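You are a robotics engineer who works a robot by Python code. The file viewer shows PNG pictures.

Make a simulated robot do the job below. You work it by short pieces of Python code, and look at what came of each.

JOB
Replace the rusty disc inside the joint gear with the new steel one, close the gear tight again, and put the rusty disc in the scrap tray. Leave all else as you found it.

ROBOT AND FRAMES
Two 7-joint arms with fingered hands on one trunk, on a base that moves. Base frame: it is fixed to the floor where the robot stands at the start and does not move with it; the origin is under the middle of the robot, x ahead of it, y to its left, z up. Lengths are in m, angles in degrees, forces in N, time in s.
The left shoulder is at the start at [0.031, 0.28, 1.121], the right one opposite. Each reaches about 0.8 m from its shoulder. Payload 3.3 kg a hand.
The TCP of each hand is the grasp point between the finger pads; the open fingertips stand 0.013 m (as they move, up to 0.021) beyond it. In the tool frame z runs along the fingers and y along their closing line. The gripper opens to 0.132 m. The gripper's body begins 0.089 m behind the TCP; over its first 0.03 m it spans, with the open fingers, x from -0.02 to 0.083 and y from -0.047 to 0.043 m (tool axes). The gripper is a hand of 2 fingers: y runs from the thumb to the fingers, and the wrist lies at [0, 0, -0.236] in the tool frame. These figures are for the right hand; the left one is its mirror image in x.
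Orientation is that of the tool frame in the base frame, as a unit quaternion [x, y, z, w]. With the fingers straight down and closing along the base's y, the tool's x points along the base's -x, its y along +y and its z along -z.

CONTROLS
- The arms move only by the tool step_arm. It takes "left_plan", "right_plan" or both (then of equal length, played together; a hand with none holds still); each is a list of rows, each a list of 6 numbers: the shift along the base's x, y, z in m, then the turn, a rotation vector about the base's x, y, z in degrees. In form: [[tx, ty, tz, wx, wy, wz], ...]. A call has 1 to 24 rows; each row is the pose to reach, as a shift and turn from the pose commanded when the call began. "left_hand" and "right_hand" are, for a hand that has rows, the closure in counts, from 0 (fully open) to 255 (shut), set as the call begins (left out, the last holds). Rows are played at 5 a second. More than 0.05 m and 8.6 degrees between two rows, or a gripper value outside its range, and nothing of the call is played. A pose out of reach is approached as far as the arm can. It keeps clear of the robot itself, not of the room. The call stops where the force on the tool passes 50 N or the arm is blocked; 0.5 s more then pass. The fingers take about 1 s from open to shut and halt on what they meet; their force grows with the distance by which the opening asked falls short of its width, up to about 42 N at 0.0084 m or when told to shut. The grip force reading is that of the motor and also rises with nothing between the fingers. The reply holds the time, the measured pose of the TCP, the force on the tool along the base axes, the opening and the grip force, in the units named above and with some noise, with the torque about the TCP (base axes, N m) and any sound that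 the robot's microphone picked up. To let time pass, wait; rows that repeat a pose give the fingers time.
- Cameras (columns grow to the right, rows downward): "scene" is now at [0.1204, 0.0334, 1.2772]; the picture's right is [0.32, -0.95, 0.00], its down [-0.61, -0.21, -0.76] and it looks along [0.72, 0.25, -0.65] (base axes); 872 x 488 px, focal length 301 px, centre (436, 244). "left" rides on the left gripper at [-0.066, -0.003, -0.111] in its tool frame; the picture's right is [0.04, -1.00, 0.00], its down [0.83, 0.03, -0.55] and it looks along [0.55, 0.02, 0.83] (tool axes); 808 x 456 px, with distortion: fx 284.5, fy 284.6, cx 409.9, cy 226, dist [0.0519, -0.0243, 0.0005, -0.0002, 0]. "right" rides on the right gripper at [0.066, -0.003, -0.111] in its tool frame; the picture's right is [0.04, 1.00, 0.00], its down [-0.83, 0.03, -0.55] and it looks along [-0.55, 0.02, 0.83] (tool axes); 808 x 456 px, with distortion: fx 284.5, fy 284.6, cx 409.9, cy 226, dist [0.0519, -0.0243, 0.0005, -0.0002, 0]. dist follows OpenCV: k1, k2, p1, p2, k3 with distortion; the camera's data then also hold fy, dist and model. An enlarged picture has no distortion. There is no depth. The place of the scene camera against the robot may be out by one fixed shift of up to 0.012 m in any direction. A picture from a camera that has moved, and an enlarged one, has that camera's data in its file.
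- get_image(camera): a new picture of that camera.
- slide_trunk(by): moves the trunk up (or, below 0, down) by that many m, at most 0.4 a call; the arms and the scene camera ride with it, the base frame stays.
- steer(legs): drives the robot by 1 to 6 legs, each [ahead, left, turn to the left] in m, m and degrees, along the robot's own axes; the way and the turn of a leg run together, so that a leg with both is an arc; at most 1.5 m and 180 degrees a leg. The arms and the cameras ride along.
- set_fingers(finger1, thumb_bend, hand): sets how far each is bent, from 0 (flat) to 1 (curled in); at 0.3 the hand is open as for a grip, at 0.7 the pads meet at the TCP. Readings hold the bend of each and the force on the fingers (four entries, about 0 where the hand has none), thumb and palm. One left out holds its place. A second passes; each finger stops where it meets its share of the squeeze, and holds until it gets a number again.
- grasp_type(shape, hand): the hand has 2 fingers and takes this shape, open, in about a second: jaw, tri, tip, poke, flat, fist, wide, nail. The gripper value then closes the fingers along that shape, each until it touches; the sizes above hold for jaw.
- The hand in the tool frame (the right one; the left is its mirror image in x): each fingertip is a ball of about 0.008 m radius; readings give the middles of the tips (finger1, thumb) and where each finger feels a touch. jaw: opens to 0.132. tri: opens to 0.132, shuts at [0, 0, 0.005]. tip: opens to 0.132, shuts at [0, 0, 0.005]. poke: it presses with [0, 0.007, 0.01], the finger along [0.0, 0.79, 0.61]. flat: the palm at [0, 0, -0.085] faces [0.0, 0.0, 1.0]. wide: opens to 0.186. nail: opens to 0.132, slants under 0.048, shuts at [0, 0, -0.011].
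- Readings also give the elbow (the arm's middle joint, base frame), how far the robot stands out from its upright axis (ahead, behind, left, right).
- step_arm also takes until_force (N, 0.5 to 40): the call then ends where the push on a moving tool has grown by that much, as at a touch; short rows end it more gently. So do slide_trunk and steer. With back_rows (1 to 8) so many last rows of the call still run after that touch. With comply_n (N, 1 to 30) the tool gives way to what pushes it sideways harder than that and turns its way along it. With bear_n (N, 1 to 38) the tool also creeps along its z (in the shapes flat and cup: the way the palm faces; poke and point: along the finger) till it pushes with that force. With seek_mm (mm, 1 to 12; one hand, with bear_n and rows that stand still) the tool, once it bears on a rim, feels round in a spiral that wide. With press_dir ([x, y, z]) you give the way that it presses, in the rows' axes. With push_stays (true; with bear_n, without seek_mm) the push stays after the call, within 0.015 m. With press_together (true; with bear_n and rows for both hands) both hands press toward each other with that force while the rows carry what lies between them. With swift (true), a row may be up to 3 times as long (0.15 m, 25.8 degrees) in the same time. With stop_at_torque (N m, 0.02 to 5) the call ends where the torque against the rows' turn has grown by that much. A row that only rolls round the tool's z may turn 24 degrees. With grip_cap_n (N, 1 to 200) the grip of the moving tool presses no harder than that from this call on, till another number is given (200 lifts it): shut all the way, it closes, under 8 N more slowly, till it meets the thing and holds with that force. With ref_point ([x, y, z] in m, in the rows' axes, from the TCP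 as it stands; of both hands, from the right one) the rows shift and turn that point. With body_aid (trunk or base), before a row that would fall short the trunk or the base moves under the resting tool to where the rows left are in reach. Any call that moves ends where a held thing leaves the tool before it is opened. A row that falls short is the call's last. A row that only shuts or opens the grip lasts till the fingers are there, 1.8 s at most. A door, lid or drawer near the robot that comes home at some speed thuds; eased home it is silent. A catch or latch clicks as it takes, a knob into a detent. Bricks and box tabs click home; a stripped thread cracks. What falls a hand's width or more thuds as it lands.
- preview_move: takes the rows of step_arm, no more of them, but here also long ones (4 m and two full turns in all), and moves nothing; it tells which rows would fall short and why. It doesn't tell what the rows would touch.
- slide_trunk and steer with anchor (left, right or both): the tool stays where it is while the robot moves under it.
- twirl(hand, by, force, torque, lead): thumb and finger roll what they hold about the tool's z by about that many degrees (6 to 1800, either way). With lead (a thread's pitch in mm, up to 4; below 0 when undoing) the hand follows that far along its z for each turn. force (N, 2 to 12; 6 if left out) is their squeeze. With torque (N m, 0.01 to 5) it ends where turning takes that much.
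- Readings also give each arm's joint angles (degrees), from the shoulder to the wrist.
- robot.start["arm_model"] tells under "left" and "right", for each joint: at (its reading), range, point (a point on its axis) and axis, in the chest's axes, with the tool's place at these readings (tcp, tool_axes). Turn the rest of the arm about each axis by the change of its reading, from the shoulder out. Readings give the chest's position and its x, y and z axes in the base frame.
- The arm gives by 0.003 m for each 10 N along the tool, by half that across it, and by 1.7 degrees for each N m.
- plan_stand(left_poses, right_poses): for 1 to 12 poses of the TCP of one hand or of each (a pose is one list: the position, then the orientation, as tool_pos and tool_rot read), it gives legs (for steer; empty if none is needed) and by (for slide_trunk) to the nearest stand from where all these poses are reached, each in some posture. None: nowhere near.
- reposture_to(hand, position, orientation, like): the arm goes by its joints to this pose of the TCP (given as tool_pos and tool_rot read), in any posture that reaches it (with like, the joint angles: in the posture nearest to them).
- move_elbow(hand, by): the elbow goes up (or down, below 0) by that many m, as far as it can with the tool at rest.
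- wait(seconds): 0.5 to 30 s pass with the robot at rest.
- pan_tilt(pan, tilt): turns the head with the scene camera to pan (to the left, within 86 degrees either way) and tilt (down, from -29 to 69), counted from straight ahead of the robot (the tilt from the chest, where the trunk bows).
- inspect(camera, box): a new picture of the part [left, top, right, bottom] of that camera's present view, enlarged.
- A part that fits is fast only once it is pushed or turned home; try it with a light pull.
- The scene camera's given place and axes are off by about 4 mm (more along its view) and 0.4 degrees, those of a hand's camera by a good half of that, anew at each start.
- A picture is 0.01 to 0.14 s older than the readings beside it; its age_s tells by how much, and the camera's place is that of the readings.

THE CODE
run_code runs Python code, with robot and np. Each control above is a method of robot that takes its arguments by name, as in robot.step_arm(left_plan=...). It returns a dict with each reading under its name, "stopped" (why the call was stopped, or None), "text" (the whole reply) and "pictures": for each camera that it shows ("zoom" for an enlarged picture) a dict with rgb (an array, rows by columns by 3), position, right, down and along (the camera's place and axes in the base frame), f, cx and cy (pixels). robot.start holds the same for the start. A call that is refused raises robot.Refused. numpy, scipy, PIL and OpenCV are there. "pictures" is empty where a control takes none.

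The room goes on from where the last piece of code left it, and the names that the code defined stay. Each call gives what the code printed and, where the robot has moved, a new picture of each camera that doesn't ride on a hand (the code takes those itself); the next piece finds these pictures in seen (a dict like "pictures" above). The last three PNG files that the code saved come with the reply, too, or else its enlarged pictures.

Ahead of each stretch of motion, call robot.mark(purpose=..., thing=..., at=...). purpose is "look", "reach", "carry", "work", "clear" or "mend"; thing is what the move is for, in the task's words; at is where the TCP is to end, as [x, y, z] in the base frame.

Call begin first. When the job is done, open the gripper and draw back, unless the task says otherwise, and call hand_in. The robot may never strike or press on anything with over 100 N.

Request:
begin()

```text
The code runs in /workdir/runs/start0.
t: 0.0
left_tool_pos: [0.3629, 0.3647, 0.9795]
left_tool_rot: [0.0, 1.0, -0.002, -0.001]
left_wrist_force: [-0.2, 0.2, -0.3]
left_torque: [0.02, -0.02, 0.0]
left_finger_gap: 0.1321
left_finger_force: 0.2
left_shape: jaw
left_bend: [0.3, 0.3]
left_finger forces: [0.1, 0.1, 0.1, 0.0, 0.0, 0.1]
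left_fingertips: [[-0.0001, 0.0739, 0.0048], [0.0008, -0.0747, 0.0051]]
left_joint angles: [144.1, 45.8, -126.3, 107.8, -83.8, 32.7, -127.3]
left_elbow: [0.1845, 0.472, 1.2801]
right_tool_pos: [0.3462, 0.0059, 1.0449]
right_tool_rot: [-0.001, 1.0, -0.001, 0.0]
right_wrist_force: [-0.3, 0.4, -0.4]
right_torque: [-0.03, -0.03, -0.01]
right_finger_gap: 0.1321
right_finger_force: 0.0
right_shape: jaw
right_bend: [0.3, 0.3]
right_finger forces: [0.1, 0.1, 0.0, 0.0, 0.1, 0.0]
right_fingertips: [[0.0, 0.0737, 0.0052], [-0.0004, -0.074, 0.0043]]
right_joint angles: [140.7, -15.7, -104.9, 68.1, -82.9, 52.8, 80.8]
right_elbow: [0.2172, -0.1786, 1.3153]
trunk travel left (down, up): [-0.403, 0.358]
robot x, y, heading: [-0.0019, 0.0001, 0.2]
stands out: [0.454, 0.28, 0.55, 0.342]
chest position: [0.0142, 0.002, 1.1204]
chest axes: [[0.9985, -0.0001, -0.0544], [0.0, 1.0, -0.002], [0.0544, 0.002, 0.9985]]
head pan, tilt: [18.9, 40.1]
at 0 s; pictures: scene
```

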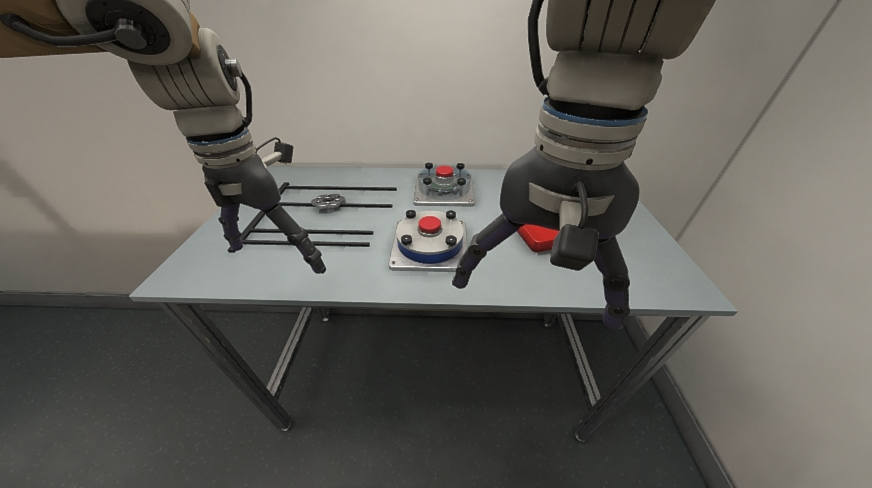

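```python
from PIL import Image
import json
print({k:(v if k not in('pictures',) else None) for k,v in robot.start.items()})
def save(p,name):
    Image.fromarray(np.asarray(p['rgb']).astype(np.uint8)).save(name)
def info(p):
    return {k:v for k,v in p.items() if k!='rgb'}
s0=robot.start['pictures']['scene']; print(info(s0))
r=robot.inspect(camera='scene',box=[370,150,500,280]); z=r['pictures']['zoom']; print(info(z), z['rgb'].shape); save(z,'z0.png')
L=robot.get_image(camera='left')['pictures']['left']; save(L,'l.png'); print(info(L))
R=robot.get_image(camera='right')['pictures']['right']; save(R,'r.png'); print(info(R))
```

```text
{'stopped': None, 'text': 't: 0.0\nleft_tool_pos: [0.3629, 0.3647, 0.9795]\nleft_tool_rot: [0.0, 1.0, -0.002, -0.001]\nleft_wrist_force: [-0.2, 0.2, -0.3]\nleft_torque: [0.02, -0.02, 0.0]\nleft_finger_gap: 0.1321\nleft_finger_force: 0.2\nleft_shape: jaw\nleft_bend: [0.3, 0.3]\nleft_finger forces: [0.1, 0.1, 0.1, 0.0, 0.0, 0.1]\nleft_fingertips: [[-0.0001, 0.0739, 0.0048], [0.0008, -0.0747, 0.0051]]\nleft_joint angles: [144.1, 45.8, -126.3, 107.8, -83.8, 32.7, -127.3]\nleft_elbow: [0.1845, 0.472, 1.2801]\nright_tool_pos: [0.3462, 0.0059, 1.0449]\nright_tool_rot: [-0.001, 1.0, -0.001, 0.0]\nright_wrist_force: [-0.3, 0.4, -0.4]\nright_torque: [-0.03, -0.03, -0.01]\nright_finger_gap: 0.1321\nright_finger_force: 0.0\nright_shape: jaw\nright_bend: [0.3, 0.3]\nright_finger forces: [0.1, 0.1, 0.0, 0.0, 0.1, 0.0]\nright_fingertips: [[0.0, 0.0737, 0.0052], [-0.0004, -0.074, 0.0043]]\nright_joint angles: [140.7, -15.7, -104.9, 68.1, -82.9, 52.8, 80.8]\nright_elbow: [0.2172, -0.1786, 1.3153]\ntrunk travel left (down, up): [-0.403, 0.358]\nrobot x, y, heading: [-0.0019, 0.0001, 0.2]\nstands out: [0.454, 0.28, 0.55, 0.342]\nchest position: [0.0142, 0.002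, 1.1204]\nchest axes: [[0.9985, -0.0001, -0.0544], [0.0, 1.0, -0.002], [0.0544, 0.002, 0.9985]]\nhead pan, tilt: [18.9, 40.1]', 't': 0.0, 'left_tool_pos': [0.3629, 0.3647, 0.9795], 'left_tool_rot': [0.0, 1.0, -0.002, -0.001], 'left_wrist_force': [-0.2, 0.2, -0.3], 'left_torque': [0.02, -0.02, 0.0], 'left_finger_gap': 0.1321, 'left_finger_force': 0.2, 'left_shape': 'jaw', 'left_bend': [0.3, 0.3], 'left_finger forces': [0.1, 0.1, 0.1, 0.0, 0.0, 0.1], 'left_fingertips': [[-0.0001, 0.0739, 0.0048], [0.0008, -0.0747, 0.0051]], 'left_joint angles': [144.1, 45.8, -126.3, 107.8, -83.8, 32.7, -127.3], 'left_elbow': [0.1845, 0.472, 1.2801], 'right_tool_pos': [0.3462, 0.0059, 1.0449], 'right_tool_rot': [-0.001, 1.0, -0.001, 0.0], 'right_wrist_force': [-0.3, 0.4, -0.4], 'right_torque': [-0.03, -0.03, -0.01], 'right_finger_gap': 0.1321, 'right_finger_force': 0.0, 'right_shape': 'jaw', 'right_bend': [0.3, 0.3], 'right_finger forces': [0.1, 0.1, 0.0, 0.0, 0.1, 0.0], 'right_fingertips': [[0.0, 0.0737, 0.0052], [-0.0004, -0.074, 0.0043]], 'right_joint angles': [140.7, -15.7, -104.9, 68.1, -82.9, 52.8, 80.8], 'right_elbow': [0.2172, -0.1786, 1.3153], 'trunk travel left (down, up)': [-0.403, 0.358], 'robot x, y, heading': [-0.0019, 0.0001, 0.2], 'stands out': [0.454, 0.28, 0.55, 0.342], 'chest position': [0.0142, 0.002, 1.1204], 'chest axes': [[0.9985, -0.0001, -0.0544], [0.0, 1.0, -0.002], [0.0544, 0.002, 0.9985]], 'head pan, tilt': [18.9, 40.1], 'pictures': None, 'arm_model': {'left': {'at': [144.14, 45.79, -126.28, 107.84, -83.8, 32.69, -127.34], 'range': [[-66.0, 170.0], [-23.0, 147.0], [-147.0, 147.0], [2.0, 144.0], [-84.0, 84.0], [-115.0, 115.0], [-172.0, 172.0]], 'point': [[0.016, 0.212, 0.0012], [0.016, 0.278, 0.0013], [0.0515, 0.3405, 0.051], [0.1575, 0.4705, 0.1702], [0.305, 0.3355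, 0.1754], [0.3387, 0.3589, 0.1177], [0.3418, 0.3591, 0.0628]], 'axis': [[0.0001, -1.0, -0.002], [-0.8125, -0.0012, 0.5829], [-0.4064, -0.7157, -0.568], [0.4077, 0.4142, -0.8137], [-0.6373, -0.5091, -0.5785], [-0.606, 0.7948, -0.0318], [-0.0564, -0.003, 0.9984]], 'slides': [False, False, False, False, False, False, False], 'tcp': [0.3521, 0.3596, -0.1182], 'tool_axes': [[-0.9984, -0.0003, -0.0564], [-0.0005, 1.0, 0.003], [0.0564, 0.003, -0.9984]]}, 'right': {'at': [140.72, -15.74, -104.91, 68.07, -82.9, 52.85, 80.84], 'range': [[-66.0, 170.0], [-23.0, 147.0], [-147.0, 147.0], [2.0, 144.0], [-84.0, 84.0], [-115.0, 115.0], [-172.0, 172.0]], 'point': [[0.0161, -0.2164, 0.0004], [0.0161, -0.2824, 0.0003], [0.0691, -0.2588, 0.0656], [0.1937, -0.1775, 0.2077], [0.2605, 0.0107, 0.2196], [0.3185, 0.0018, 0.1801], [0.3217, 0.0019, 0.1252]], 'axis': [[0.0001, -1.0, -0.002], [0.7763, 0.0013, -0.6304], [0.6067, 0.2699, 0.7477], [-0.7942, 0.2465, 0.5555], [0.55, -0.0973, 0.8295], [0.1583, 0.9873, 0.0108], [0.0569, 0.0018, -0.9984]], 'slides': [False, False, False, False, False, False, False], 'tcp': [0.332, 0.0023, -0.0559], 'tool_axes': [[-0.9984, -0.0005, -0.0569], [-0.0006, 1.0, 0.0018], [0.0569, 0.0018, -0.9984]]}}}
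{'position': array([0.1204, 0.0334, 1.2772]), 'right': array([ 3.243e-01, -9.460e-01,  7.000e-04]), 'down': array([-0.6122, -0.2105, -0.7622]), 'along': array([ 0.7212,  0.2467, -0.6474]), 'f': 300.9, 'cx': 436.0, 'cy': 244.0, 'age_s': 0.024}
{'position': array([0.1204, 0.0334, 1.2772]), 'right': array([ 3.243e-01, -9.460e-01,  7.000e-04]), 'down': array([-0.6122, -0.2105, -0.7622]), 'along': array([ 0.7212,  0.2467, -0.6474]), 'f': 1129.4, 'cx': 439.8, 'cy': 352.9, 'age_s': 0.024} (488, 872, 3)
{'position': array([0.4293, 0.3607, 1.091 ]), 'right': array([-4.060e-02, -9.992e-01,  9.000e-04]), 'down': array([-0.832 ,  0.0342,  0.5537]), 'along': array([-0.5533,  0.0217, -0.8328]), 'f': 284.5, 'cx': 409.9, 'cy': 226.0, 'fy': 284.6, 'dist': array([ 0.0519, -0.0243,  0.0005, -0.0002,  0.    ]), 'model': 'radial', 'age_s': 0.03}
{'position': array([0.2806, 0.0033, 1.1563]), 'right': array([-4.140e-02,  9.991e-01,  1.000e-04]), 'down': array([0.8334, 0.0346, 0.5517]), 'along': array([ 0.5512,  0.0229, -0.8341]), 'f': 284.5, 'cx': 409.9, 'cy': 226.0, 'fy': 284.6, 'dist': array([ 0.0519, -0.0243,  0.0005, -0.0002,  0.    ]), 'model': 'radial', 'age_s': 0.032}
at 0 s; pictures: z0.png, l.png, r.png
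```

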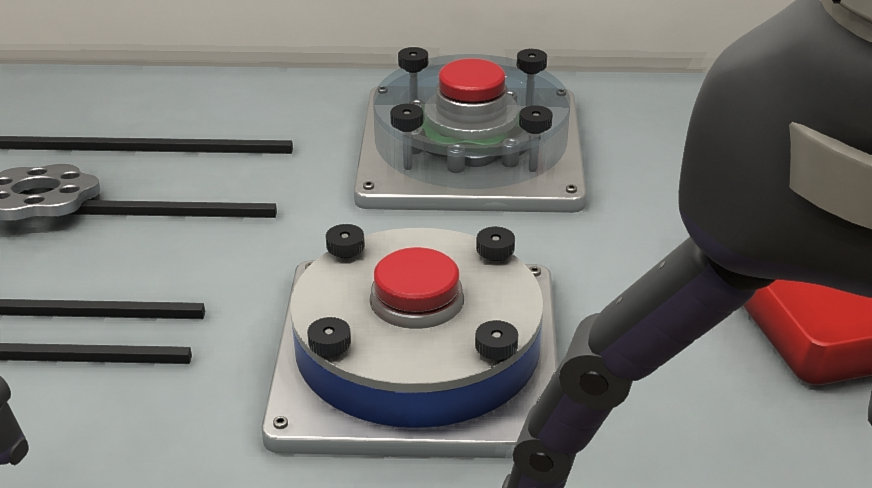

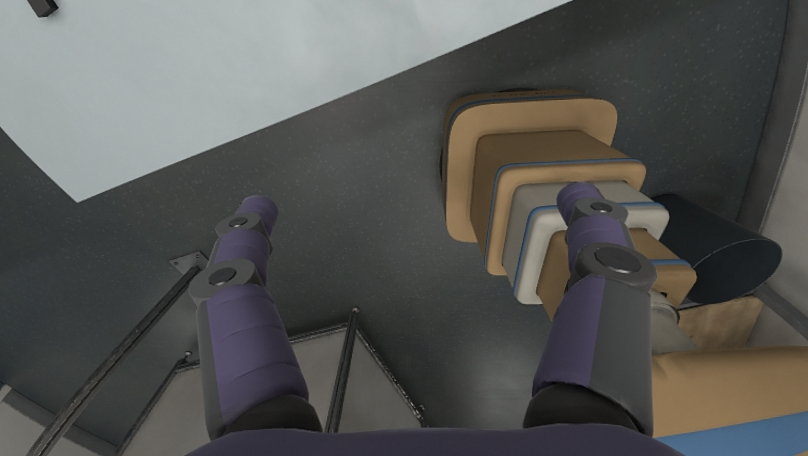

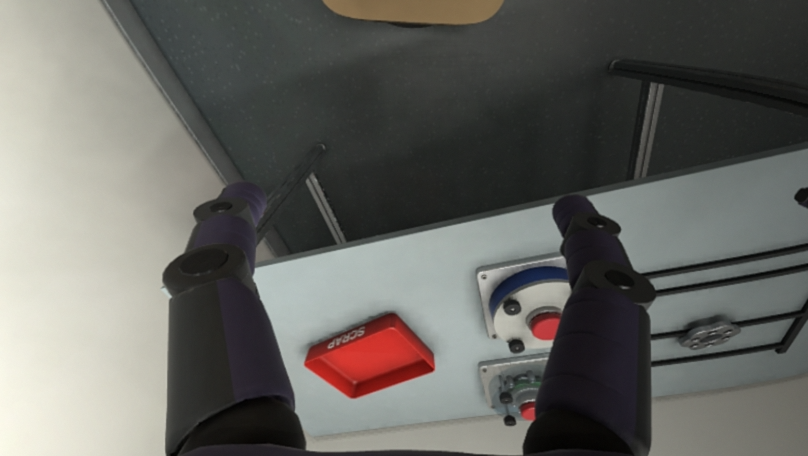

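```python
r=robot.inspect(camera='scene',box=[405,155,485,212]); z1=r['pictures']['zoom']; save(z1,'z1.png')
r=robot.inspect(camera='scene',box=[380,200,480,276]); z2=r['pictures']['zoom']; save(z2,'z2.png')
r=robot.inspect(camera='scene',box=[220,170,410,265]); z3=r['pictures']['zoom']; save(z3,'z3.png')
for z in (z1,z2,z3): print(info(z))
```

```text
{'position': array([0.1204, 0.0334, 1.2772]), 'right': array([ 3.243e-01, -9.460e-01,  7.000e-04]), 'down': array([-0.6122, -0.2105, -0.7622]), 'along': array([ 0.7212,  0.2467, -0.6474]), 'f': 2575.9, 'cx': 358.9, 'cy': 762.0, 'age_s': 0.024}
{'position': array([0.1204, 0.0334, 1.2772]), 'right': array([ 3.243e-01, -9.460e-01,  7.000e-04]), 'down': array([-0.6122, -0.2105, -0.7622]), 'along': array([ 0.7212,  0.2467, -0.6474]), 'f': 1931.9, 'cx': 474.5, 'cy': 282.5, 'age_s': 0.024}
{'position': array([0.1204, 0.0334, 1.2772]), 'right': array([ 3.243e-01, -9.460e-01,  7.000e-04]), 'down': array([-0.6122, -0.2105, -0.7622]), 'along': array([ 0.7212,  0.2467, -0.6474]), 'f': 1380.9, 'cx': 991.3, 'cy': 365.6, 'age_s': 0.024}
at 0 s; pictures: z1.png, z2.png, z3.png
```

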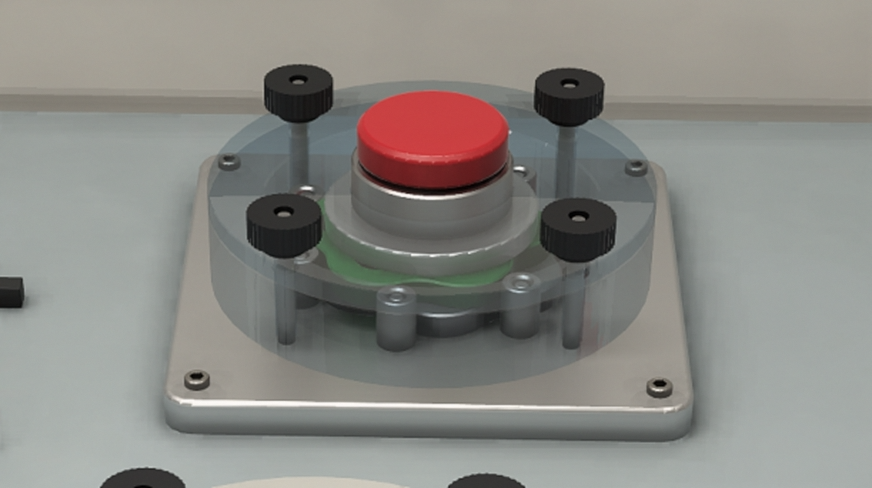

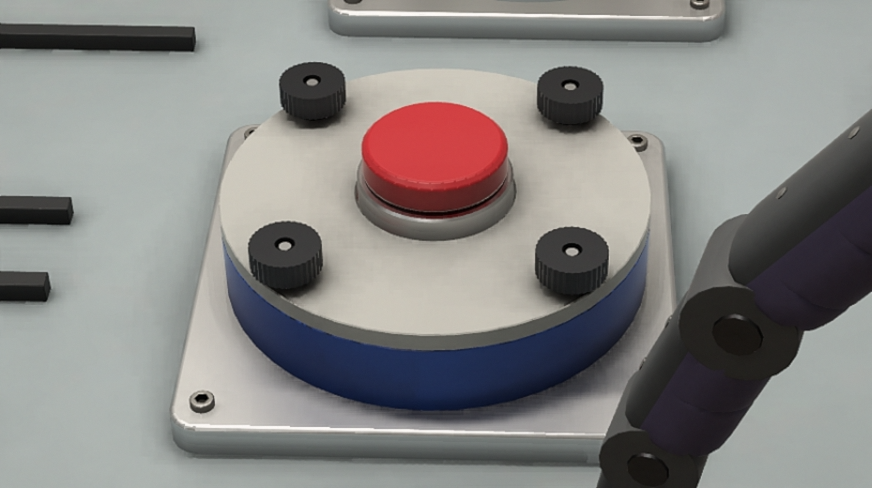

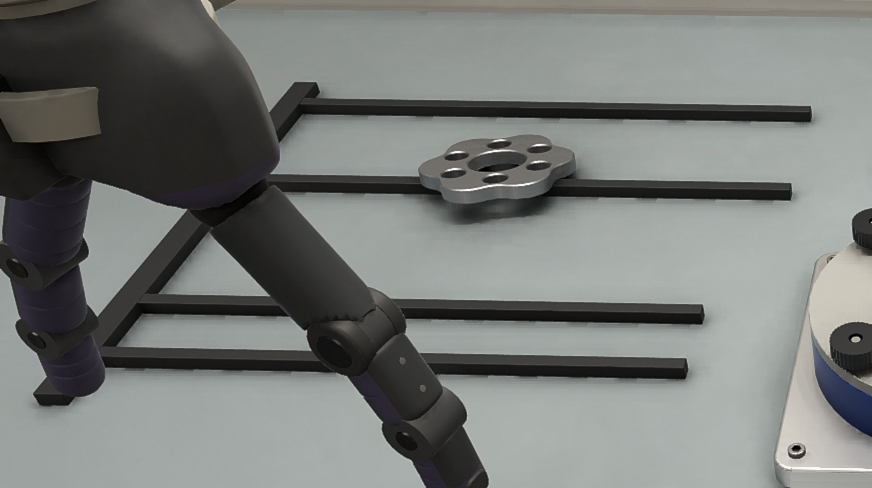

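```python
r=robot.inspect(camera='right',box=[465,245,595,435]); zr1=r['pictures']['zoom']; save(zr1,'z1.png')
r=robot.inspect(camera='right',box=[640,230,808,380]); zr2=r['pictures']['zoom']; save(zr2,'z2.png')
r=robot.inspect(camera='scene',box=[300,185,360,219]); zd=r['pictures']['zoom']; save(zd,'z3.png')
for z in (zr1,zr2,zd): print(info(z))
```

```text
{'position': array([0.2806, 0.0033, 1.1563]), 'right': array([-4.140e-02,  9.991e-01,  1.000e-04]), 'down': array([0.8334, 0.0346, 0.5517]), 'along': array([ 0.5512,  0.0229, -0.8341]), 'f': 697.5, 'cx': 114.7, 'cy': -45.7, 'age_s': 0.032}
{'position': array([0.2806, 0.0033, 1.1563]), 'right': array([-4.140e-02,  9.991e-01,  1.000e-04]), 'down': array([0.8334, 0.0346, 0.5517]), 'along': array([ 0.5512,  0.0229, -0.8341]), 'f': 856.1, 'cx': -537.6, 'cy': -11.1, 'age_s': 0.032}
{'position': array([0.1204, 0.0334, 1.2772]), 'right': array([ 3.243e-01, -9.460e-01,  7.000e-04]), 'down': array([-0.6122, -0.2105, -0.7622]), 'along': array([ 0.7212,  0.2467, -0.6474]), 'f': 4318.4, 'cx': 1957.4, 'cy': 846.8, 'age_s': 0.024}
at 0 s; pictures: z1.png, z2.png, z3.png
```

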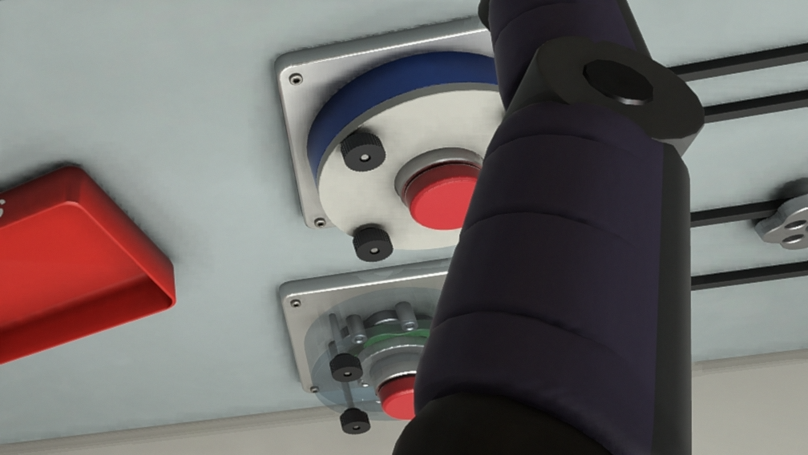

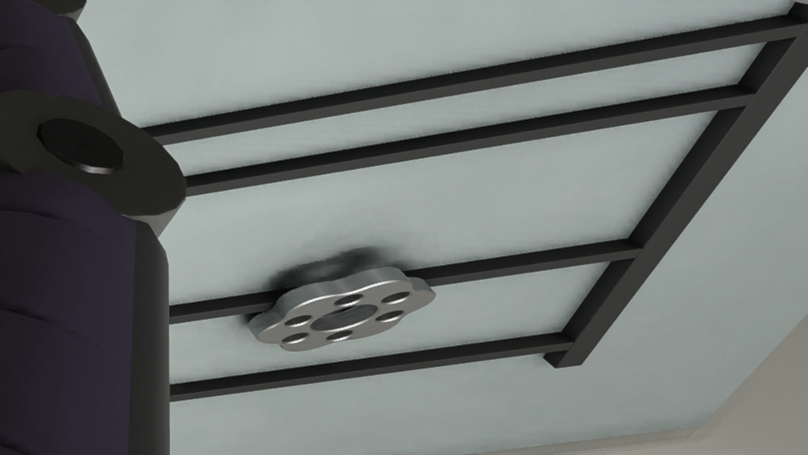

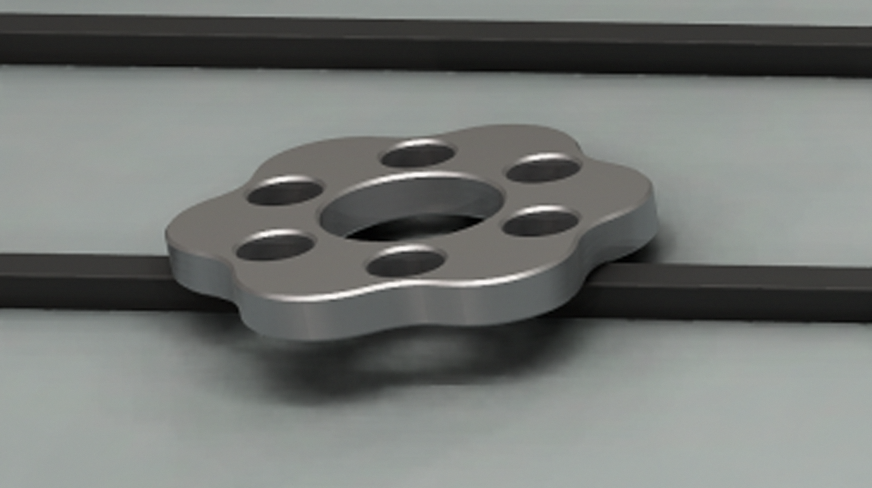

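```python
import cv2
from scipy.spatial.transform import Rotation as Rot
np.set_printoptions(precision=4,suppress=True,linewidth=160)
def ray(p,u,v):
    if 'dist' in p and p.get('dist') is not None:
        K=np.array([[p['f'],0,p['cx']],[0,p.get('fy',p['f']),p['cy']],[0,0,1]])
        x,y=cv2.undistortPoints(np.array([[[u,v]]],float),K,np.array(p['dist']))[0,0]
    else:
        x=(u-p['cx'])/p['f']; y=(v-p['cy'])/p['f']
    d=np.array(p['along'])+x*np.array(p['right'])+y*np.array(p['down'])
    return np.array(p['position']),d/np.linalg.norm(d)
def tri(*obs):
    A=np.zeros((3,3));b=np.zeros(3);rs=[]
    for p,u,v in obs:
        o,d=ray(p,u,v);M=np.eye(3)-np.outer(d,d);A+=M;b+=M@o;rs.append((o,M))
    X=np.linalg.solve(A,b)
    return X,[round(float(np.linalg.norm(M@(X-o))),4) for o,M in rs]
def onz(p,u,v,z):
    o,d=ray(p,u,v);return o+d*(z-o[2])/d[2]
def proj(p,X):
    X=np.asarray(X,float)-np.array(p['position']);c=np.array([X@np.array(p['right']),X@np.array(p['down']),X@np.array(p['along'])]).T
    x=c[...,0]/c[...,2];y=c[...,1]/c[...,2]
    if 'dist' in p and p.get('dist') is not None:
        k1,k2,p1,p2,k3=p['dist'];r2=x*x+y*y;f=1+k1*r2+k2*r2*r2
        x,y=x*f+2*p1*x*y+p2*(r2+2*x*x),y*f+p1*(r2+2*y*y)+2*p2*x*y
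    return np.stack([p['cx']+p['f']*x,p['cy']+p.get('fy',p['f'])*y],-1)
print('screw near right',tri((z2,572,251),(zr1,364,157)))
print('screw far right',tri((z2,570,85),(zr1,374,250)))
print('plate bolt far right',tri((z2,638,140),(zr1,320,222)))
print('model near right screw',tri((z1,578,216),(zr1,347,373)))
print('model far right screw',tri((z1,569,83),(zr1,356,426)))
print('model bolt near right',tri((z1,659,383),(zr1,295,303)))
print('model bolt far right',tri((z1,636,165),(zr1,314,389)))
# disc holes
hs=[(406,260),(541,221),(543,167),(418,153),(286,190),(275,245)]
hr=[(348,300),(298,321),(295,339),(341,336),(389,316),(396,297)]
H=[]
for a,b in zip(hs,hr):
    X,e=tri((zd,*a),(zr2,*b));H.append(X);print(X,e)
H=np.array(H);c=H.mean(0);print(c,np.linalg.svd(H-c)[2][2],np.linalg.norm(H-c,axis=1))
print('rack corner far',tri((z3,317,83),(zr2,556,367)),tri((z3,293,82),(zr2,581,365)))
```

```text
screw near right (array([0.5932, 0.161 , 0.8807]), [0.0039, 0.0039])
screw far right (array([0.6739, 0.1856, 0.887 ]), [0.0032, 0.0032])
plate bolt far right (array([0.7015, 0.1661, 0.8479]), [0.0028, 0.0028])
model near right screw (array([0.8187, 0.1998, 0.8933]), [0.0022, 0.0022])
model far right screw (array([0.9052, 0.2268, 0.8932]), [0.0015, 0.0015])
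model bolt near right (array([0.8023, 0.167 , 0.8497]), [0.0021, 0.0021])
model bolt far right (array([0.9352, 0.2083, 0.8517]), [0.0016, 0.0016])
[0.677  0.5289 0.8419] [0.0038, 0.0038]
[0.7002 0.5153 0.8395] [0.004, 0.004]
[0.7231 0.5307 0.8352] [0.0041, 0.0041]
[0.7182 0.5557 0.836 ] [0.0039, 0.0039]
[0.6971 0.5709 0.8369] [0.0038, 0.0038]
[0.674  0.5557 0.8413] [0.0038, 0.0038]
[0.6983 0.5429 0.8385] [0.1319 0.0428 0.9903] [0.0257 0.0277 0.0279 0.0239 0.0281 0.0276]
rack corner far (array([0.748 , 0.7162, 0.8333]), [0.0038, 0.0038]) (array([0.7505, 0.739 , 0.8292]), [0.0042, 0.0042])
at 0 s; pictures: none, as the robot has not moved
```

```python
r=robot.inspect(camera='right',box=[290,300,450,410]); zt=r['pictures']['zoom']; save(zt,'z1.png')
r=robot.inspect(camera='scene',box=[120,230,260,310]); zc=r['pictures']['zoom']; save(zc,'z2.png')
r=robot.inspect(camera='left',box=[0,0,400,226]); zl=r['pictures']['zoom']; save(zl,'z3.png')
print('table corner left',tri((s0,129,294),(L,77,202)))
print('table corner right',tri((s0,737,311),(R,163,287)))
for z in (0.82,):
    print([onz(s0,*p,z) for p in [(129,294),(737,311),(436,302),(270,163),(600,167)]])
    print('rails',[onz(z3,*p,z+0.008) for p in [(810,110),(790,187),(702,309),(686,364),(302,102),(270,179),(143,299),(104,352)]])
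    print('tray',[onz(R,*p,z+0.025) for p in [(305,361),(353,398),(435,371),(393,320)]])
print([onz(z2,*p,0.885) for p in [(572,251),(570,85),(312,81),(285,244)]])
```

```text
table corner left (array([0.2912, 0.7262, 0.8172]), [0.0033, 0.0033])
table corner right (array([ 0.6799, -0.4255,  0.7766]), [0.0014, 0.0014])
[array([0.2907, 0.7279, 0.82  ]), array([ 0.6296, -0.3846,  0.82  ]), array([0.4676, 0.152 , 0.82  ]), array([0.8508, 0.8859, 0.82  ]), array([ 1.1872, -0.1841,  0.82  ])]
rails [array([0.8229, 0.397 , 0.828 ]), array([0.7367, 0.3704, 0.828 ]), array([0.6148, 0.3639, 0.828 ]), array([0.5721, 0.3502, 0.828 ]), array([0.7252, 0.7123, 0.828 ]), array([0.6436, 0.6677, 0.828 ]), array([0.5258, 0.6494, 0.828 ]), array([0.4844, 0.6343, 0.828 ])]
tray [array([ 0.7963, -0.1714,  0.845 ]), array([ 0.9286, -0.0907,  0.845 ]), array([0.8215, 0.0746, 0.845 ]), array([ 0.675 , -0.0085,  0.845 ])]
[array([0.5822, 0.1584, 0.885 ]), array([0.6713, 0.1859, 0.885 ]), array([0.6437, 0.2739, 0.885 ]), array([0.5556, 0.2466, 0.885 ])]
at 0 s; pictures: z1.png, z2.png, z3.png
```

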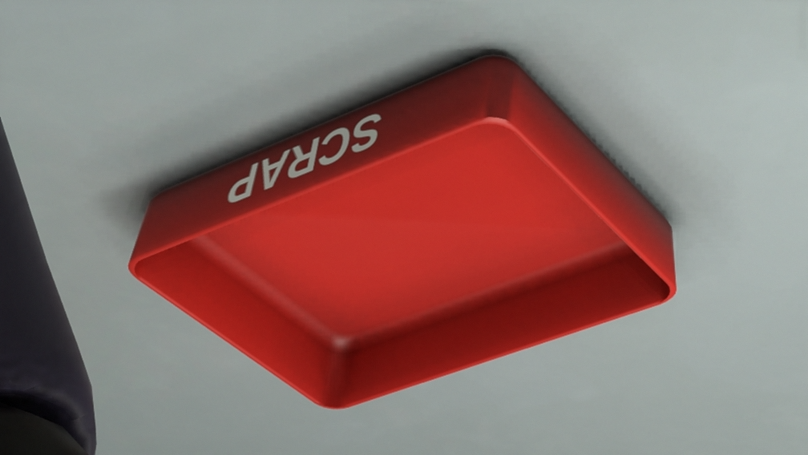

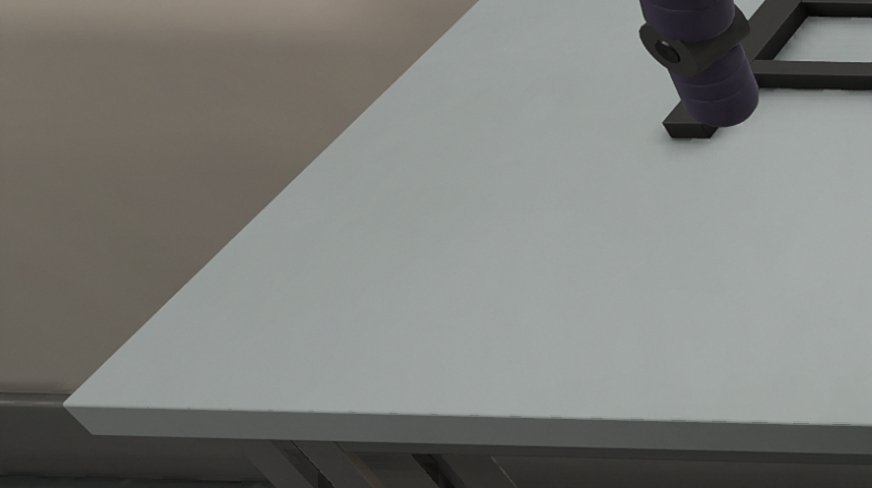

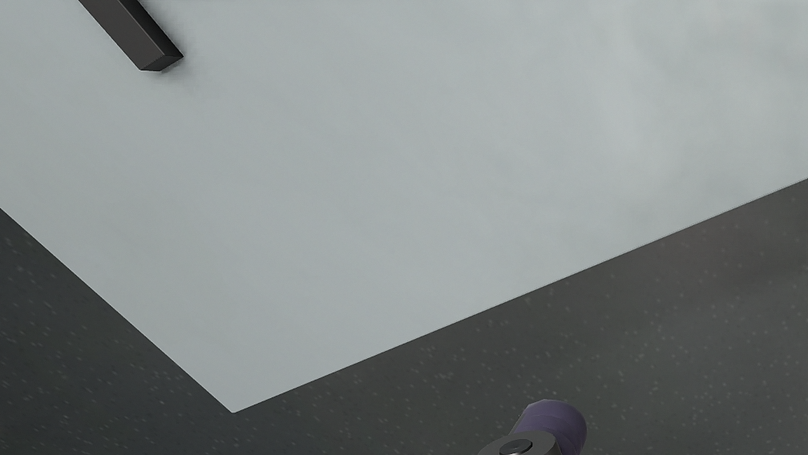

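```python
TH=np.radians(17.0)
U=np.array([np.cos(TH),np.sin(TH),0]);V=np.array([-np.sin(TH),np.cos(TH),0]);Z=np.array([0,0,1.])
def T(u,v,z): return U*u+V*v+Z*z
def uv(p): p=np.asarray(p); return np.array([p@U,p@V,p[2]])
R0=Rot.from_quat([0,1,0,0])
def Rd(psi): return Rot.from_euler('z',psi,degrees=True)*R0
def pose(p,Rr): return [float(x) for x in p]+[float(x) for x in Rr.as_quat()]
gear=[pose(T(0.649+a,0.0275+b,0.88),Rd(17)) for a in(-.046,.046) for b in (-.046,.046)]
disc=[pose(T(0.826,0.315,0.835),Rd(17)),pose(T(0.826,0.315,0.92),Rd(17))]
tray=[pose(T(0.755,-0.282,0.84),Rd(17)),pose(T(0.755,-0.282,0.92),Rd(17))]
cen=[pose(T(0.649,0.0275,0.85),Rd(17)),pose(T(0.649,0.0275,0.96),Rd(17))]
for name,l,r_ in [('all',disc+cen,gear+tray+cen),('gear',cen,gear),('gear+tray',cen,gear+tray),('disc',disc,None)]:
    try:
        kw={'left_poses':l}
        if r_: kw['right_poses']=r_
        o=robot.plan_stand(**kw);print(name,o['text'])
    except Exception as e: print(name,e)
```

```text
all legs: None
by: None
gear legs: None
by: None
gear+tray legs: None
by: None
disc legs: [[0.3, 0.075, 0.0]]
by: 0.0
at 0 s; pictures: scene
```

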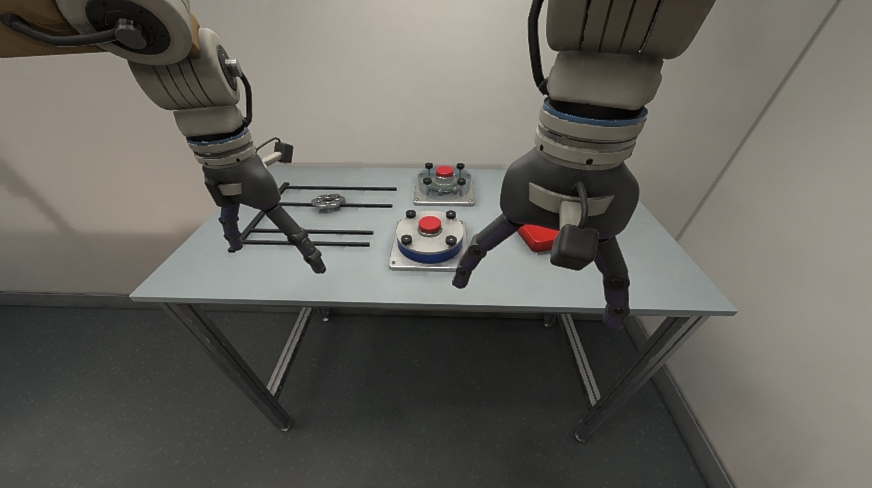

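```python
from scipy.optimize import least_squares
AM=robot.start['arm_model']
def fk(side,q,elbow=False):
    m=AM[side];Rr=np.eye(3);t=np.zeros(3);pts=[]
    for i in range(7):
        a=np.array(m['axis'][i]);a=a/np.linalg.norm(a);p=np.array(m['point'][i])
        pts.append(Rr@p+t)
        Ri=Rot.from_rotvec(a*np.radians(q[i]-m['at'][i])).as_matrix()
        t=Rr@(p-Ri@p)+t;Rr=Rr@Ri
    P=Rr@np.array(m['tcp'])+t;A=Rr@np.array(m['tool_axes']).T
    return (P,A,np.array(pts)) if elbow else (P,A)
def ik(side,P,A,q0=None,w=1e-4):
    m=AM[side];rg=np.array(m['range']);q0=np.array(m['at'] if q0 is None else q0,float)
    def f(q):
        p,a=fk(side,q);return np.r_[p-P,0.2*Rot.from_matrix(a@A.T).as_rotvec(),w*np.radians(q-q0)]
    s=least_squares(f,np.clip(q0,rg[:,0]+1.01,rg[:,1]-1.01),bounds=(rg[:,0]+1,rg[:,1]-1),x_scale=50,max_nfev=60)
    return s.x,np.linalg.norm(s.fun[:3]),np.degrees(np.linalg.norm(s.fun[3:6])/0.2)
CA=np.array(robot.start['chest axes']).T;CP=np.array(robot.start['chest position'])
def ikrel(side,x,y,z,psi=0,q0=None):
    P=CA.T@(np.array([x,y,z])-CP);A=CA.T@Rd(psi).as_matrix()
    return ik(side,P,A,q0)
for z in (0.84,0.95):
  print('z',z)
  for y in (0.1,0.0,-0.1,-0.28):
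    print(' y',y,[ (x,round(ikrel('right',x,y,z)[1],3)) for x in (0.3,0.35,0.4,0.45,0.5,0.55)])
for name,l,r_ in [('gearR',None,gear+cen),('gearL',gear+cen,None),('gear+tray R',None,gear+tray),('disc+cen L',disc+cen,None)]:
    kw={}
    if l: kw['left_poses']=l
    if r_: kw['right_poses']=r_
    print(name,robot.plan_stand(**kw)['text'])
```

```text
z 0.84
 y 0.1 [(0.3, np.float64(0.013)), (0.35, np.float64(0.015)), (0.4, np.float64(0.02)), (0.45, np.float64(0.028)), (0.5, np.float64(0.037)), (0.55, np.float64(0.049))]
 y 0.0 [(0.3, np.float64(0.0)), (0.35, np.float64(0.0)), (0.4, np.float64(0.0)), (0.45, np.float64(0.002)), (0.5, np.float64(0.011)), (0.55, np.float64(0.022))]
 y -0.1 [(0.3, np.float64(0.0)), (0.35, np.float64(0.0)), (0.4, np.float64(0.0)), (0.45, np.float64(0.0)), (0.5, np.float64(0.0)), (0.55, np.float64(0.008))]
 y -0.28 [(0.3, np.float64(0.0)), (0.35, np.float64(0.0)), (0.4, np.float64(0.0)), (0.45, np.float64(0.0)), (0.5, np.float64(0.0)), (0.55, np.float64(0.0))]
z 0.95
 y 0.1 [(0.3, np.float64(0.011)), (0.35, np.float64(0.015)), (0.4, np.float64(0.021)), (0.45, np.float64(0.028)), (0.5, np.float64(0.037)), (0.55, np.float64(0.047))]
 y 0.0 [(0.3, np.float64(0.0)), (0.35, np.float64(0.0)), (0.4, np.float64(0.0)), (0.45, np.float64(0.003)), (0.5, np.float64(0.011)), (0.55, np.float64(0.023))]
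 y -0.1 [(0.3, np.float64(0.0)), (0.35, np.float64(0.0)), (0.4, np.float64(0.0)), (0.45, np.float64(0.0)), (0.5, np.float64(0.0)), (0.55, np.float64(0.012))]
 y -0.28 [(0.3, np.float64(0.0)), (0.35, np.float64(0.0)), (0.4, np.float64(0.0)), (0.45, np.float64(0.0)), (0.5, np.float64(0.0)), (0.55, np.float64(0.006))]
gearR legs: [[0.225, 0.225, 0.0], [0.0, 0.0, 15.0]]
by: 0.0
gearL legs: [[0.225, 0.0, 0.0]]
by: 0.0
gear+tray R legs: [[0.3, 0.225, 0.0], [0.0, 0.0, 15.0]]
by: 0.0
disc+cen L legs: [[0.3, 0.075, 0.0]]
by: 0.0
at 0 s; pictures: scene
```

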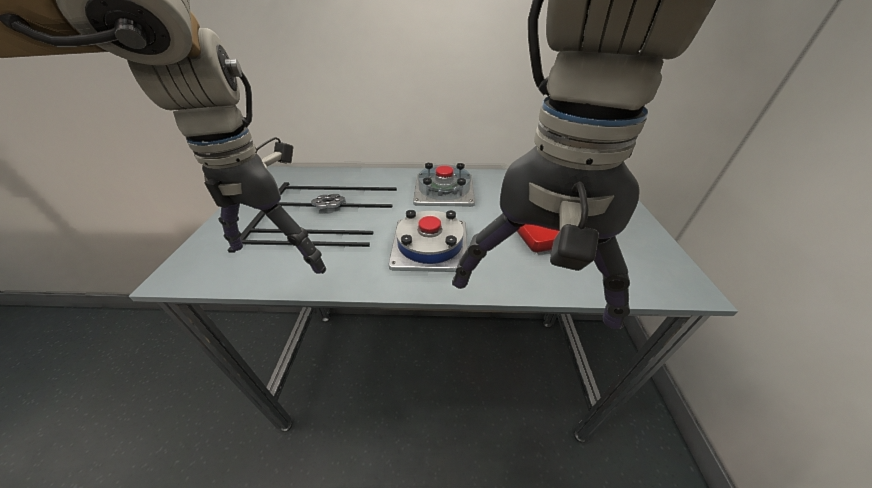

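```python
def sym(a,b):
    o,d1=ray(L,*a);o,d2=ray(L,*b)
    best=None
    for z in np.arange(0,1.05,0.005):
        p1=o+d1*(z-o[2])/d1[2];p2=o+d2*(z-o[2])/d2[2]
        e=abs(p1[1]+p2[1])
        if best is None or e<best[0]: best=(e,p1,p2)
    return best[1:]
for a,b in [((450,100),(617,98)),((494,165),(647,160)),((529,209),(670,203))]: print(sym(a,b))
def ikrel2(side,x,y,z,dz,psi=0,q0=None):
    P=CA.T@(np.array([x,y,z-dz])-CP);A=CA.T@Rd(psi).as_matrix()
    return ik(side,P,A,q0)
for dz in (-0.05,0,0.1,0.2):
  print('dz',dz)
  for y in (0.08,0.05,0.02,-0.05,-0.3):
    print(' y',y,[ (x,float(round(ikrel2('right',x,y,0.87,dz)[1],3))) for x in (0.3,0.35,0.4,0.45,0.5,0.55,0.6)])
```

```text
(array([0.2623, 0.2463, 0.165 ]), array([ 0.243 , -0.2454,  0.165 ]))
(array([0.1677, 0.1724, 0.45  ]), array([ 0.1631, -0.1743,  0.45  ]))
(array([0.1308, 0.1341, 0.595 ]), array([ 0.1328, -0.1331,  0.595 ]))
dz -0.05
 y 0.08 [(0.3, 0.006), (0.35, 0.009), (0.4, 0.015), (0.45, 0.022), (0.5, 0.031), (0.55, 0.041), (0.6, 0.054)]
 y 0.05 [(0.3, 0.0), (0.35, 0.001), (0.4, 0.007), (0.45, 0.014), (0.5, 0.023), (0.55, 0.033), (0.6, 0.046)]
 y 0.02 [(0.3, 0.0), (0.35, 0.0), (0.4, 0.0), (0.45, 0.007), (0.5, 0.015), (0.55, 0.026), (0.6, 0.04)]
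 y -0.05 [(0.3, 0.0), (0.35, 0.0), (0.4, 0.0), (0.45, 0.0), (0.5, 0.002), (0.55, 0.015), (0.6, 0.03)]
 y -0.3 [(0.3, 0.0), (0.35, 0.0), (0.4, 0.0), (0.45, 0.0), (0.5, 0.0), (0.55, 0.004), (0.6, 0.018)]
dz 0
 y 0.08 [(0.3, 0.007), (0.35, 0.009), (0.4, 0.015), (0.45, 0.022), (0.5, 0.031), (0.55, 0.042), (0.6, 0.055)]
 y 0.05 [(0.3, 0.0), (0.35, 0.001), (0.4, 0.006), (0.45, 0.014), (0.5, 0.023), (0.55, 0.033), (0.6, 0.047)]
 y 0.02 [(0.3, 0.0), (0.35, 0.0), (0.4, 0.0), (0.45, 0.007), (0.5, 0.016), (0.55, 0.026), (0.6, 0.04)]
 y -0.05 [(0.3, 0.0), (0.35, 0.0), (0.4, 0.0), (0.45, 0.0), (0.5, 0.001), (0.55, 0.014), (0.6, 0.029)]
 y -0.3 [(0.3, 0.0), (0.35, 0.0), (0.4, 0.0), (0.45, 0.0), (0.5, 0.0), (0.55, 0.001), (0.6, 0.016)]
dz 0.1
 y 0.08 [(0.3, 0.008), (0.35, 0.01), (0.4, 0.016), (0.45, 0.024), (0.5, 0.034), (0.55, 0.047), (0.6, 0.062)]
 y 0.05 [(0.3, 0.0), (0.35, 0.002), (0.4, 0.008), (0.45, 0.016), (0.5, 0.026), (0.55, 0.038), (0.6, 0.053)]
 y 0.02 [(0.3, 0.0), (0.35, 0.0), (0.4, 0.0), (0.45, 0.009), (0.5, 0.018), (0.55, 0.03), (0.6, 0.046)]
 y -0.05 [(0.3, 0.0), (0.35, 0.0), (0.4, 0.0), (0.45, 0.0), (0.5, 0.002), (0.55, 0.016), (0.6, 0.033)]
 y -0.3 [(0.3, 0.0), (0.35, 0.0), (0.4, 0.0), (0.45, 0.0), (0.5, 0.0), (0.55, 0.001), (0.6, 0.017)]
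dz 0.2
 y 0.08 [(0.3, 0.009), (0.35, 0.012), (0.4, 0.017), (0.45, 0.026), (0.5, 0.044), (0.55, 0.059), (0.6, 0.078)]
 y 0.05 [(0.3, 0.0), (0.35, 0.005), (0.4, 0.009), (0.45, 0.023), (0.5, 0.035), (0.55, 0.05), (0.6, 0.069)]
 y 0.02 [(0.3, 0.0), (0.35, 0.0), (0.4, 0.001), (0.45, 0.015), (0.5, 0.027), (0.55, 0.041), (0.6, 0.061)]
 y -0.05 [(0.3, 0.0), (0.35, 0.0), (0.4, 0.0), (0.45, 0.0), (0.5, 0.011), (0.55, 0.027), (0.6, 0.046)]
 y -0.3 [(0.3, 0.0), (0.35, 0.0), (0.4, 0.0), (0.45, 0.0), (0.5, 0.0), (0.55, 0.008), (0.6, 0.026)]
at 0 s; pictures: none, as the robot has not moved
```

```python
def show(o,keys=None):
    print('stopped:',o.get('stopped'))
    for l in o['text'].split('\n'):
        if keys is None or any(k in l for k in keys): print(l)
robot.mark(purpose='reach',thing='joint gear',at=[float(x) for x in T(0.648,0.033,1.045)])
o=robot.steer(legs=[[0,0,16.8],[0.302,0.027,0]]);show(o)
o=robot.pan_tilt(pan=0,tilt=52);show(o,['head'])
R1=robot.get_image(camera='right')['pictures']['right']; save(R1,'r.png')
L1=robot.get_image(camera='left')['pictures']['left']; save(L1,'l.png')
```

```text
stopped: None
t: 3.8
left_tool_pos: [0.515, 0.5702, 0.9805]
left_tool_rot: [-0.15, 0.989, 0.0, 0.0]
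left_wrist_force: [-0.1, -0.3, 0.6]
left_torque: [0.0, 0.04, 0.01]
left_finger_gap: 0.1321
left_finger_force: 0.1
left_shape: jaw
left_bend: [0.3, 0.3]
left_finger forces: [0.1, 0.0, 0.0, 0.0, 0.0, 0.0]
left_fingertips: [[-0.0001, 0.0739, 0.0048], [0.0008, -0.0747, 0.0051]]
left_joint angles: [144.2, 45.9, -126.2, 107.9, -83.9, 32.8, -127.3]
left_elbow: [0.3067, 0.6192, 1.2836]
right_tool_pos: [0.6052, 0.2233, 1.0457]
right_tool_rot: [-0.151, 0.989, -0.002, 0.0]
right_wrist_force: [-0.6, -0.7, -0.8]
right_torque: [-0.03, 0.02, -0.02]
right_finger_gap: 0.1321
right_finger_force: 0.0
right_shape: jaw
right_bend: [0.3, 0.3]
right_finger forces: [0.0, 0.0, 0.1, 0.0, 0.2, 0.0]
right_fingertips: [[0.0, 0.0737, 0.0052], [-0.0004, -0.074, 0.0043]]
right_joint angles: [140.9, -15.8, -104.9, 68.1, -83.0, 53.0, 80.8]
right_elbow: [0.54, 0.0129, 1.3189]
trunk travel left (down, up): [-0.403, 0.358]
robot x, y, heading: [0.2783, 0.1144, 17.2]
stands out: [0.453, 0.289, 0.551, 0.342]
chest position: [0.2875, 0.1214, 1.1213]
chest axes: [[0.9539, 0.2953, -0.0539], [-0.2958, 0.9552, -0.0021], [0.0508, 0.018, 0.9985]]
head pan, tilt: [18.9, 40.1]
stopped: None
robot x, y, heading: [0.2778, 0.1143, 17.2]
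head pan, tilt: [-0.1, 52.1]
at 5 s; pictures: scene, r.png, l.png
```

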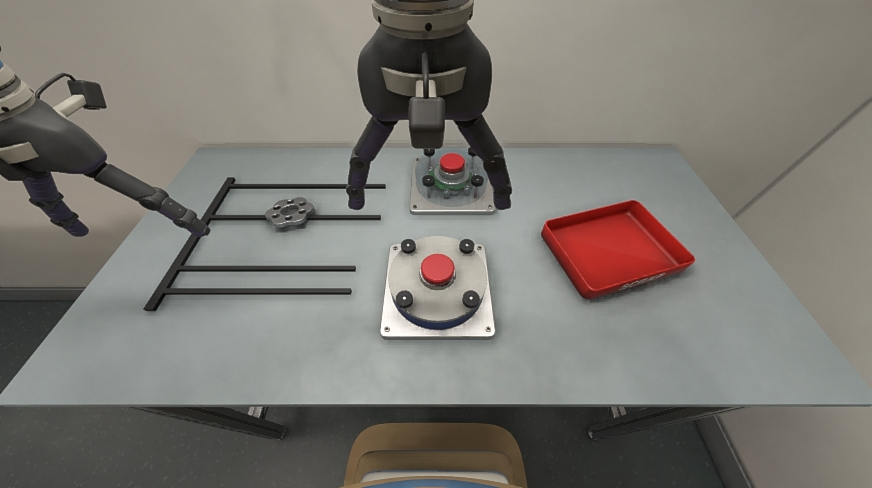

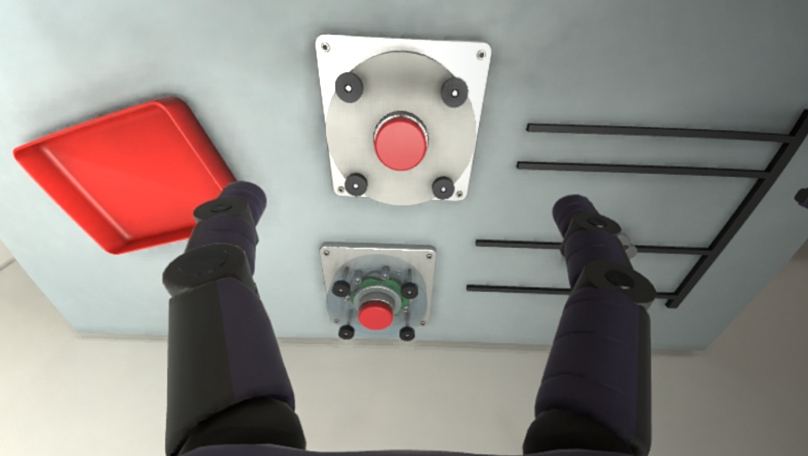

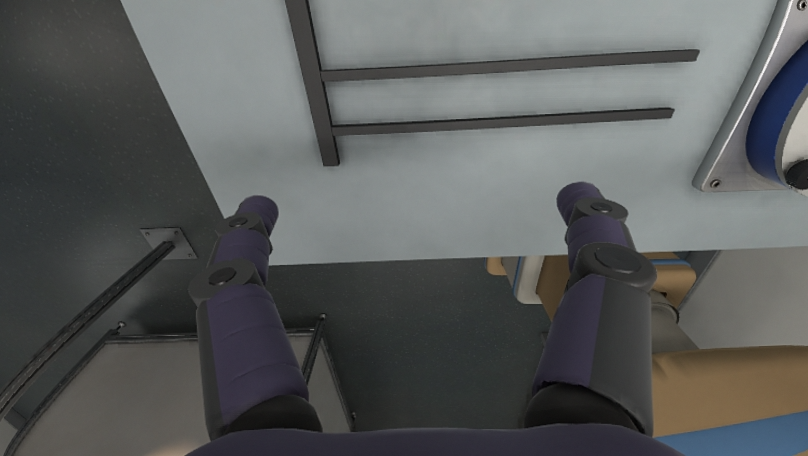

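```python
S1=seen['scene']
def zoom(cam,box,name=None):
    z=robot.inspect(camera=cam,box=[int(round(b)) for b in box])['pictures']['zoom']
    if name: save(z,name)
    return z
gS=zoom('scene',[375,230,500,342],'z1.png')
gR=zoom('right',[310,28,500,212],'z2.png')
mR=zoom('right',[315,238,440,345],'z3.png')
print(info(S1));print(info(gR))
```

```text
{'position': array([0.384 , 0.1502, 1.2586]), 'right': array([ 0.2948, -0.9556,  0.002 ]), 'down': array([-0.7554, -0.2343, -0.6119]), 'along': array([ 0.5851,  0.1789, -0.7909]), 'f': 300.9, 'cx': 436.0, 'cy': 244.0, 'age_s': 0.048}
{'position': array([0.5431, 0.1998, 1.1558]), 'right': array([-0.3346,  0.9423, -0.0034]), 'down': array([0.7859, 0.281 , 0.5507]), 'along': array([ 0.5199,  0.1816, -0.8347]), 'f': 717.5, 'cx': 416.1, 'cy': 490.3, 'age_s': 0.022}
at 5 s; pictures: z1.png, z2.png, z3.png
```

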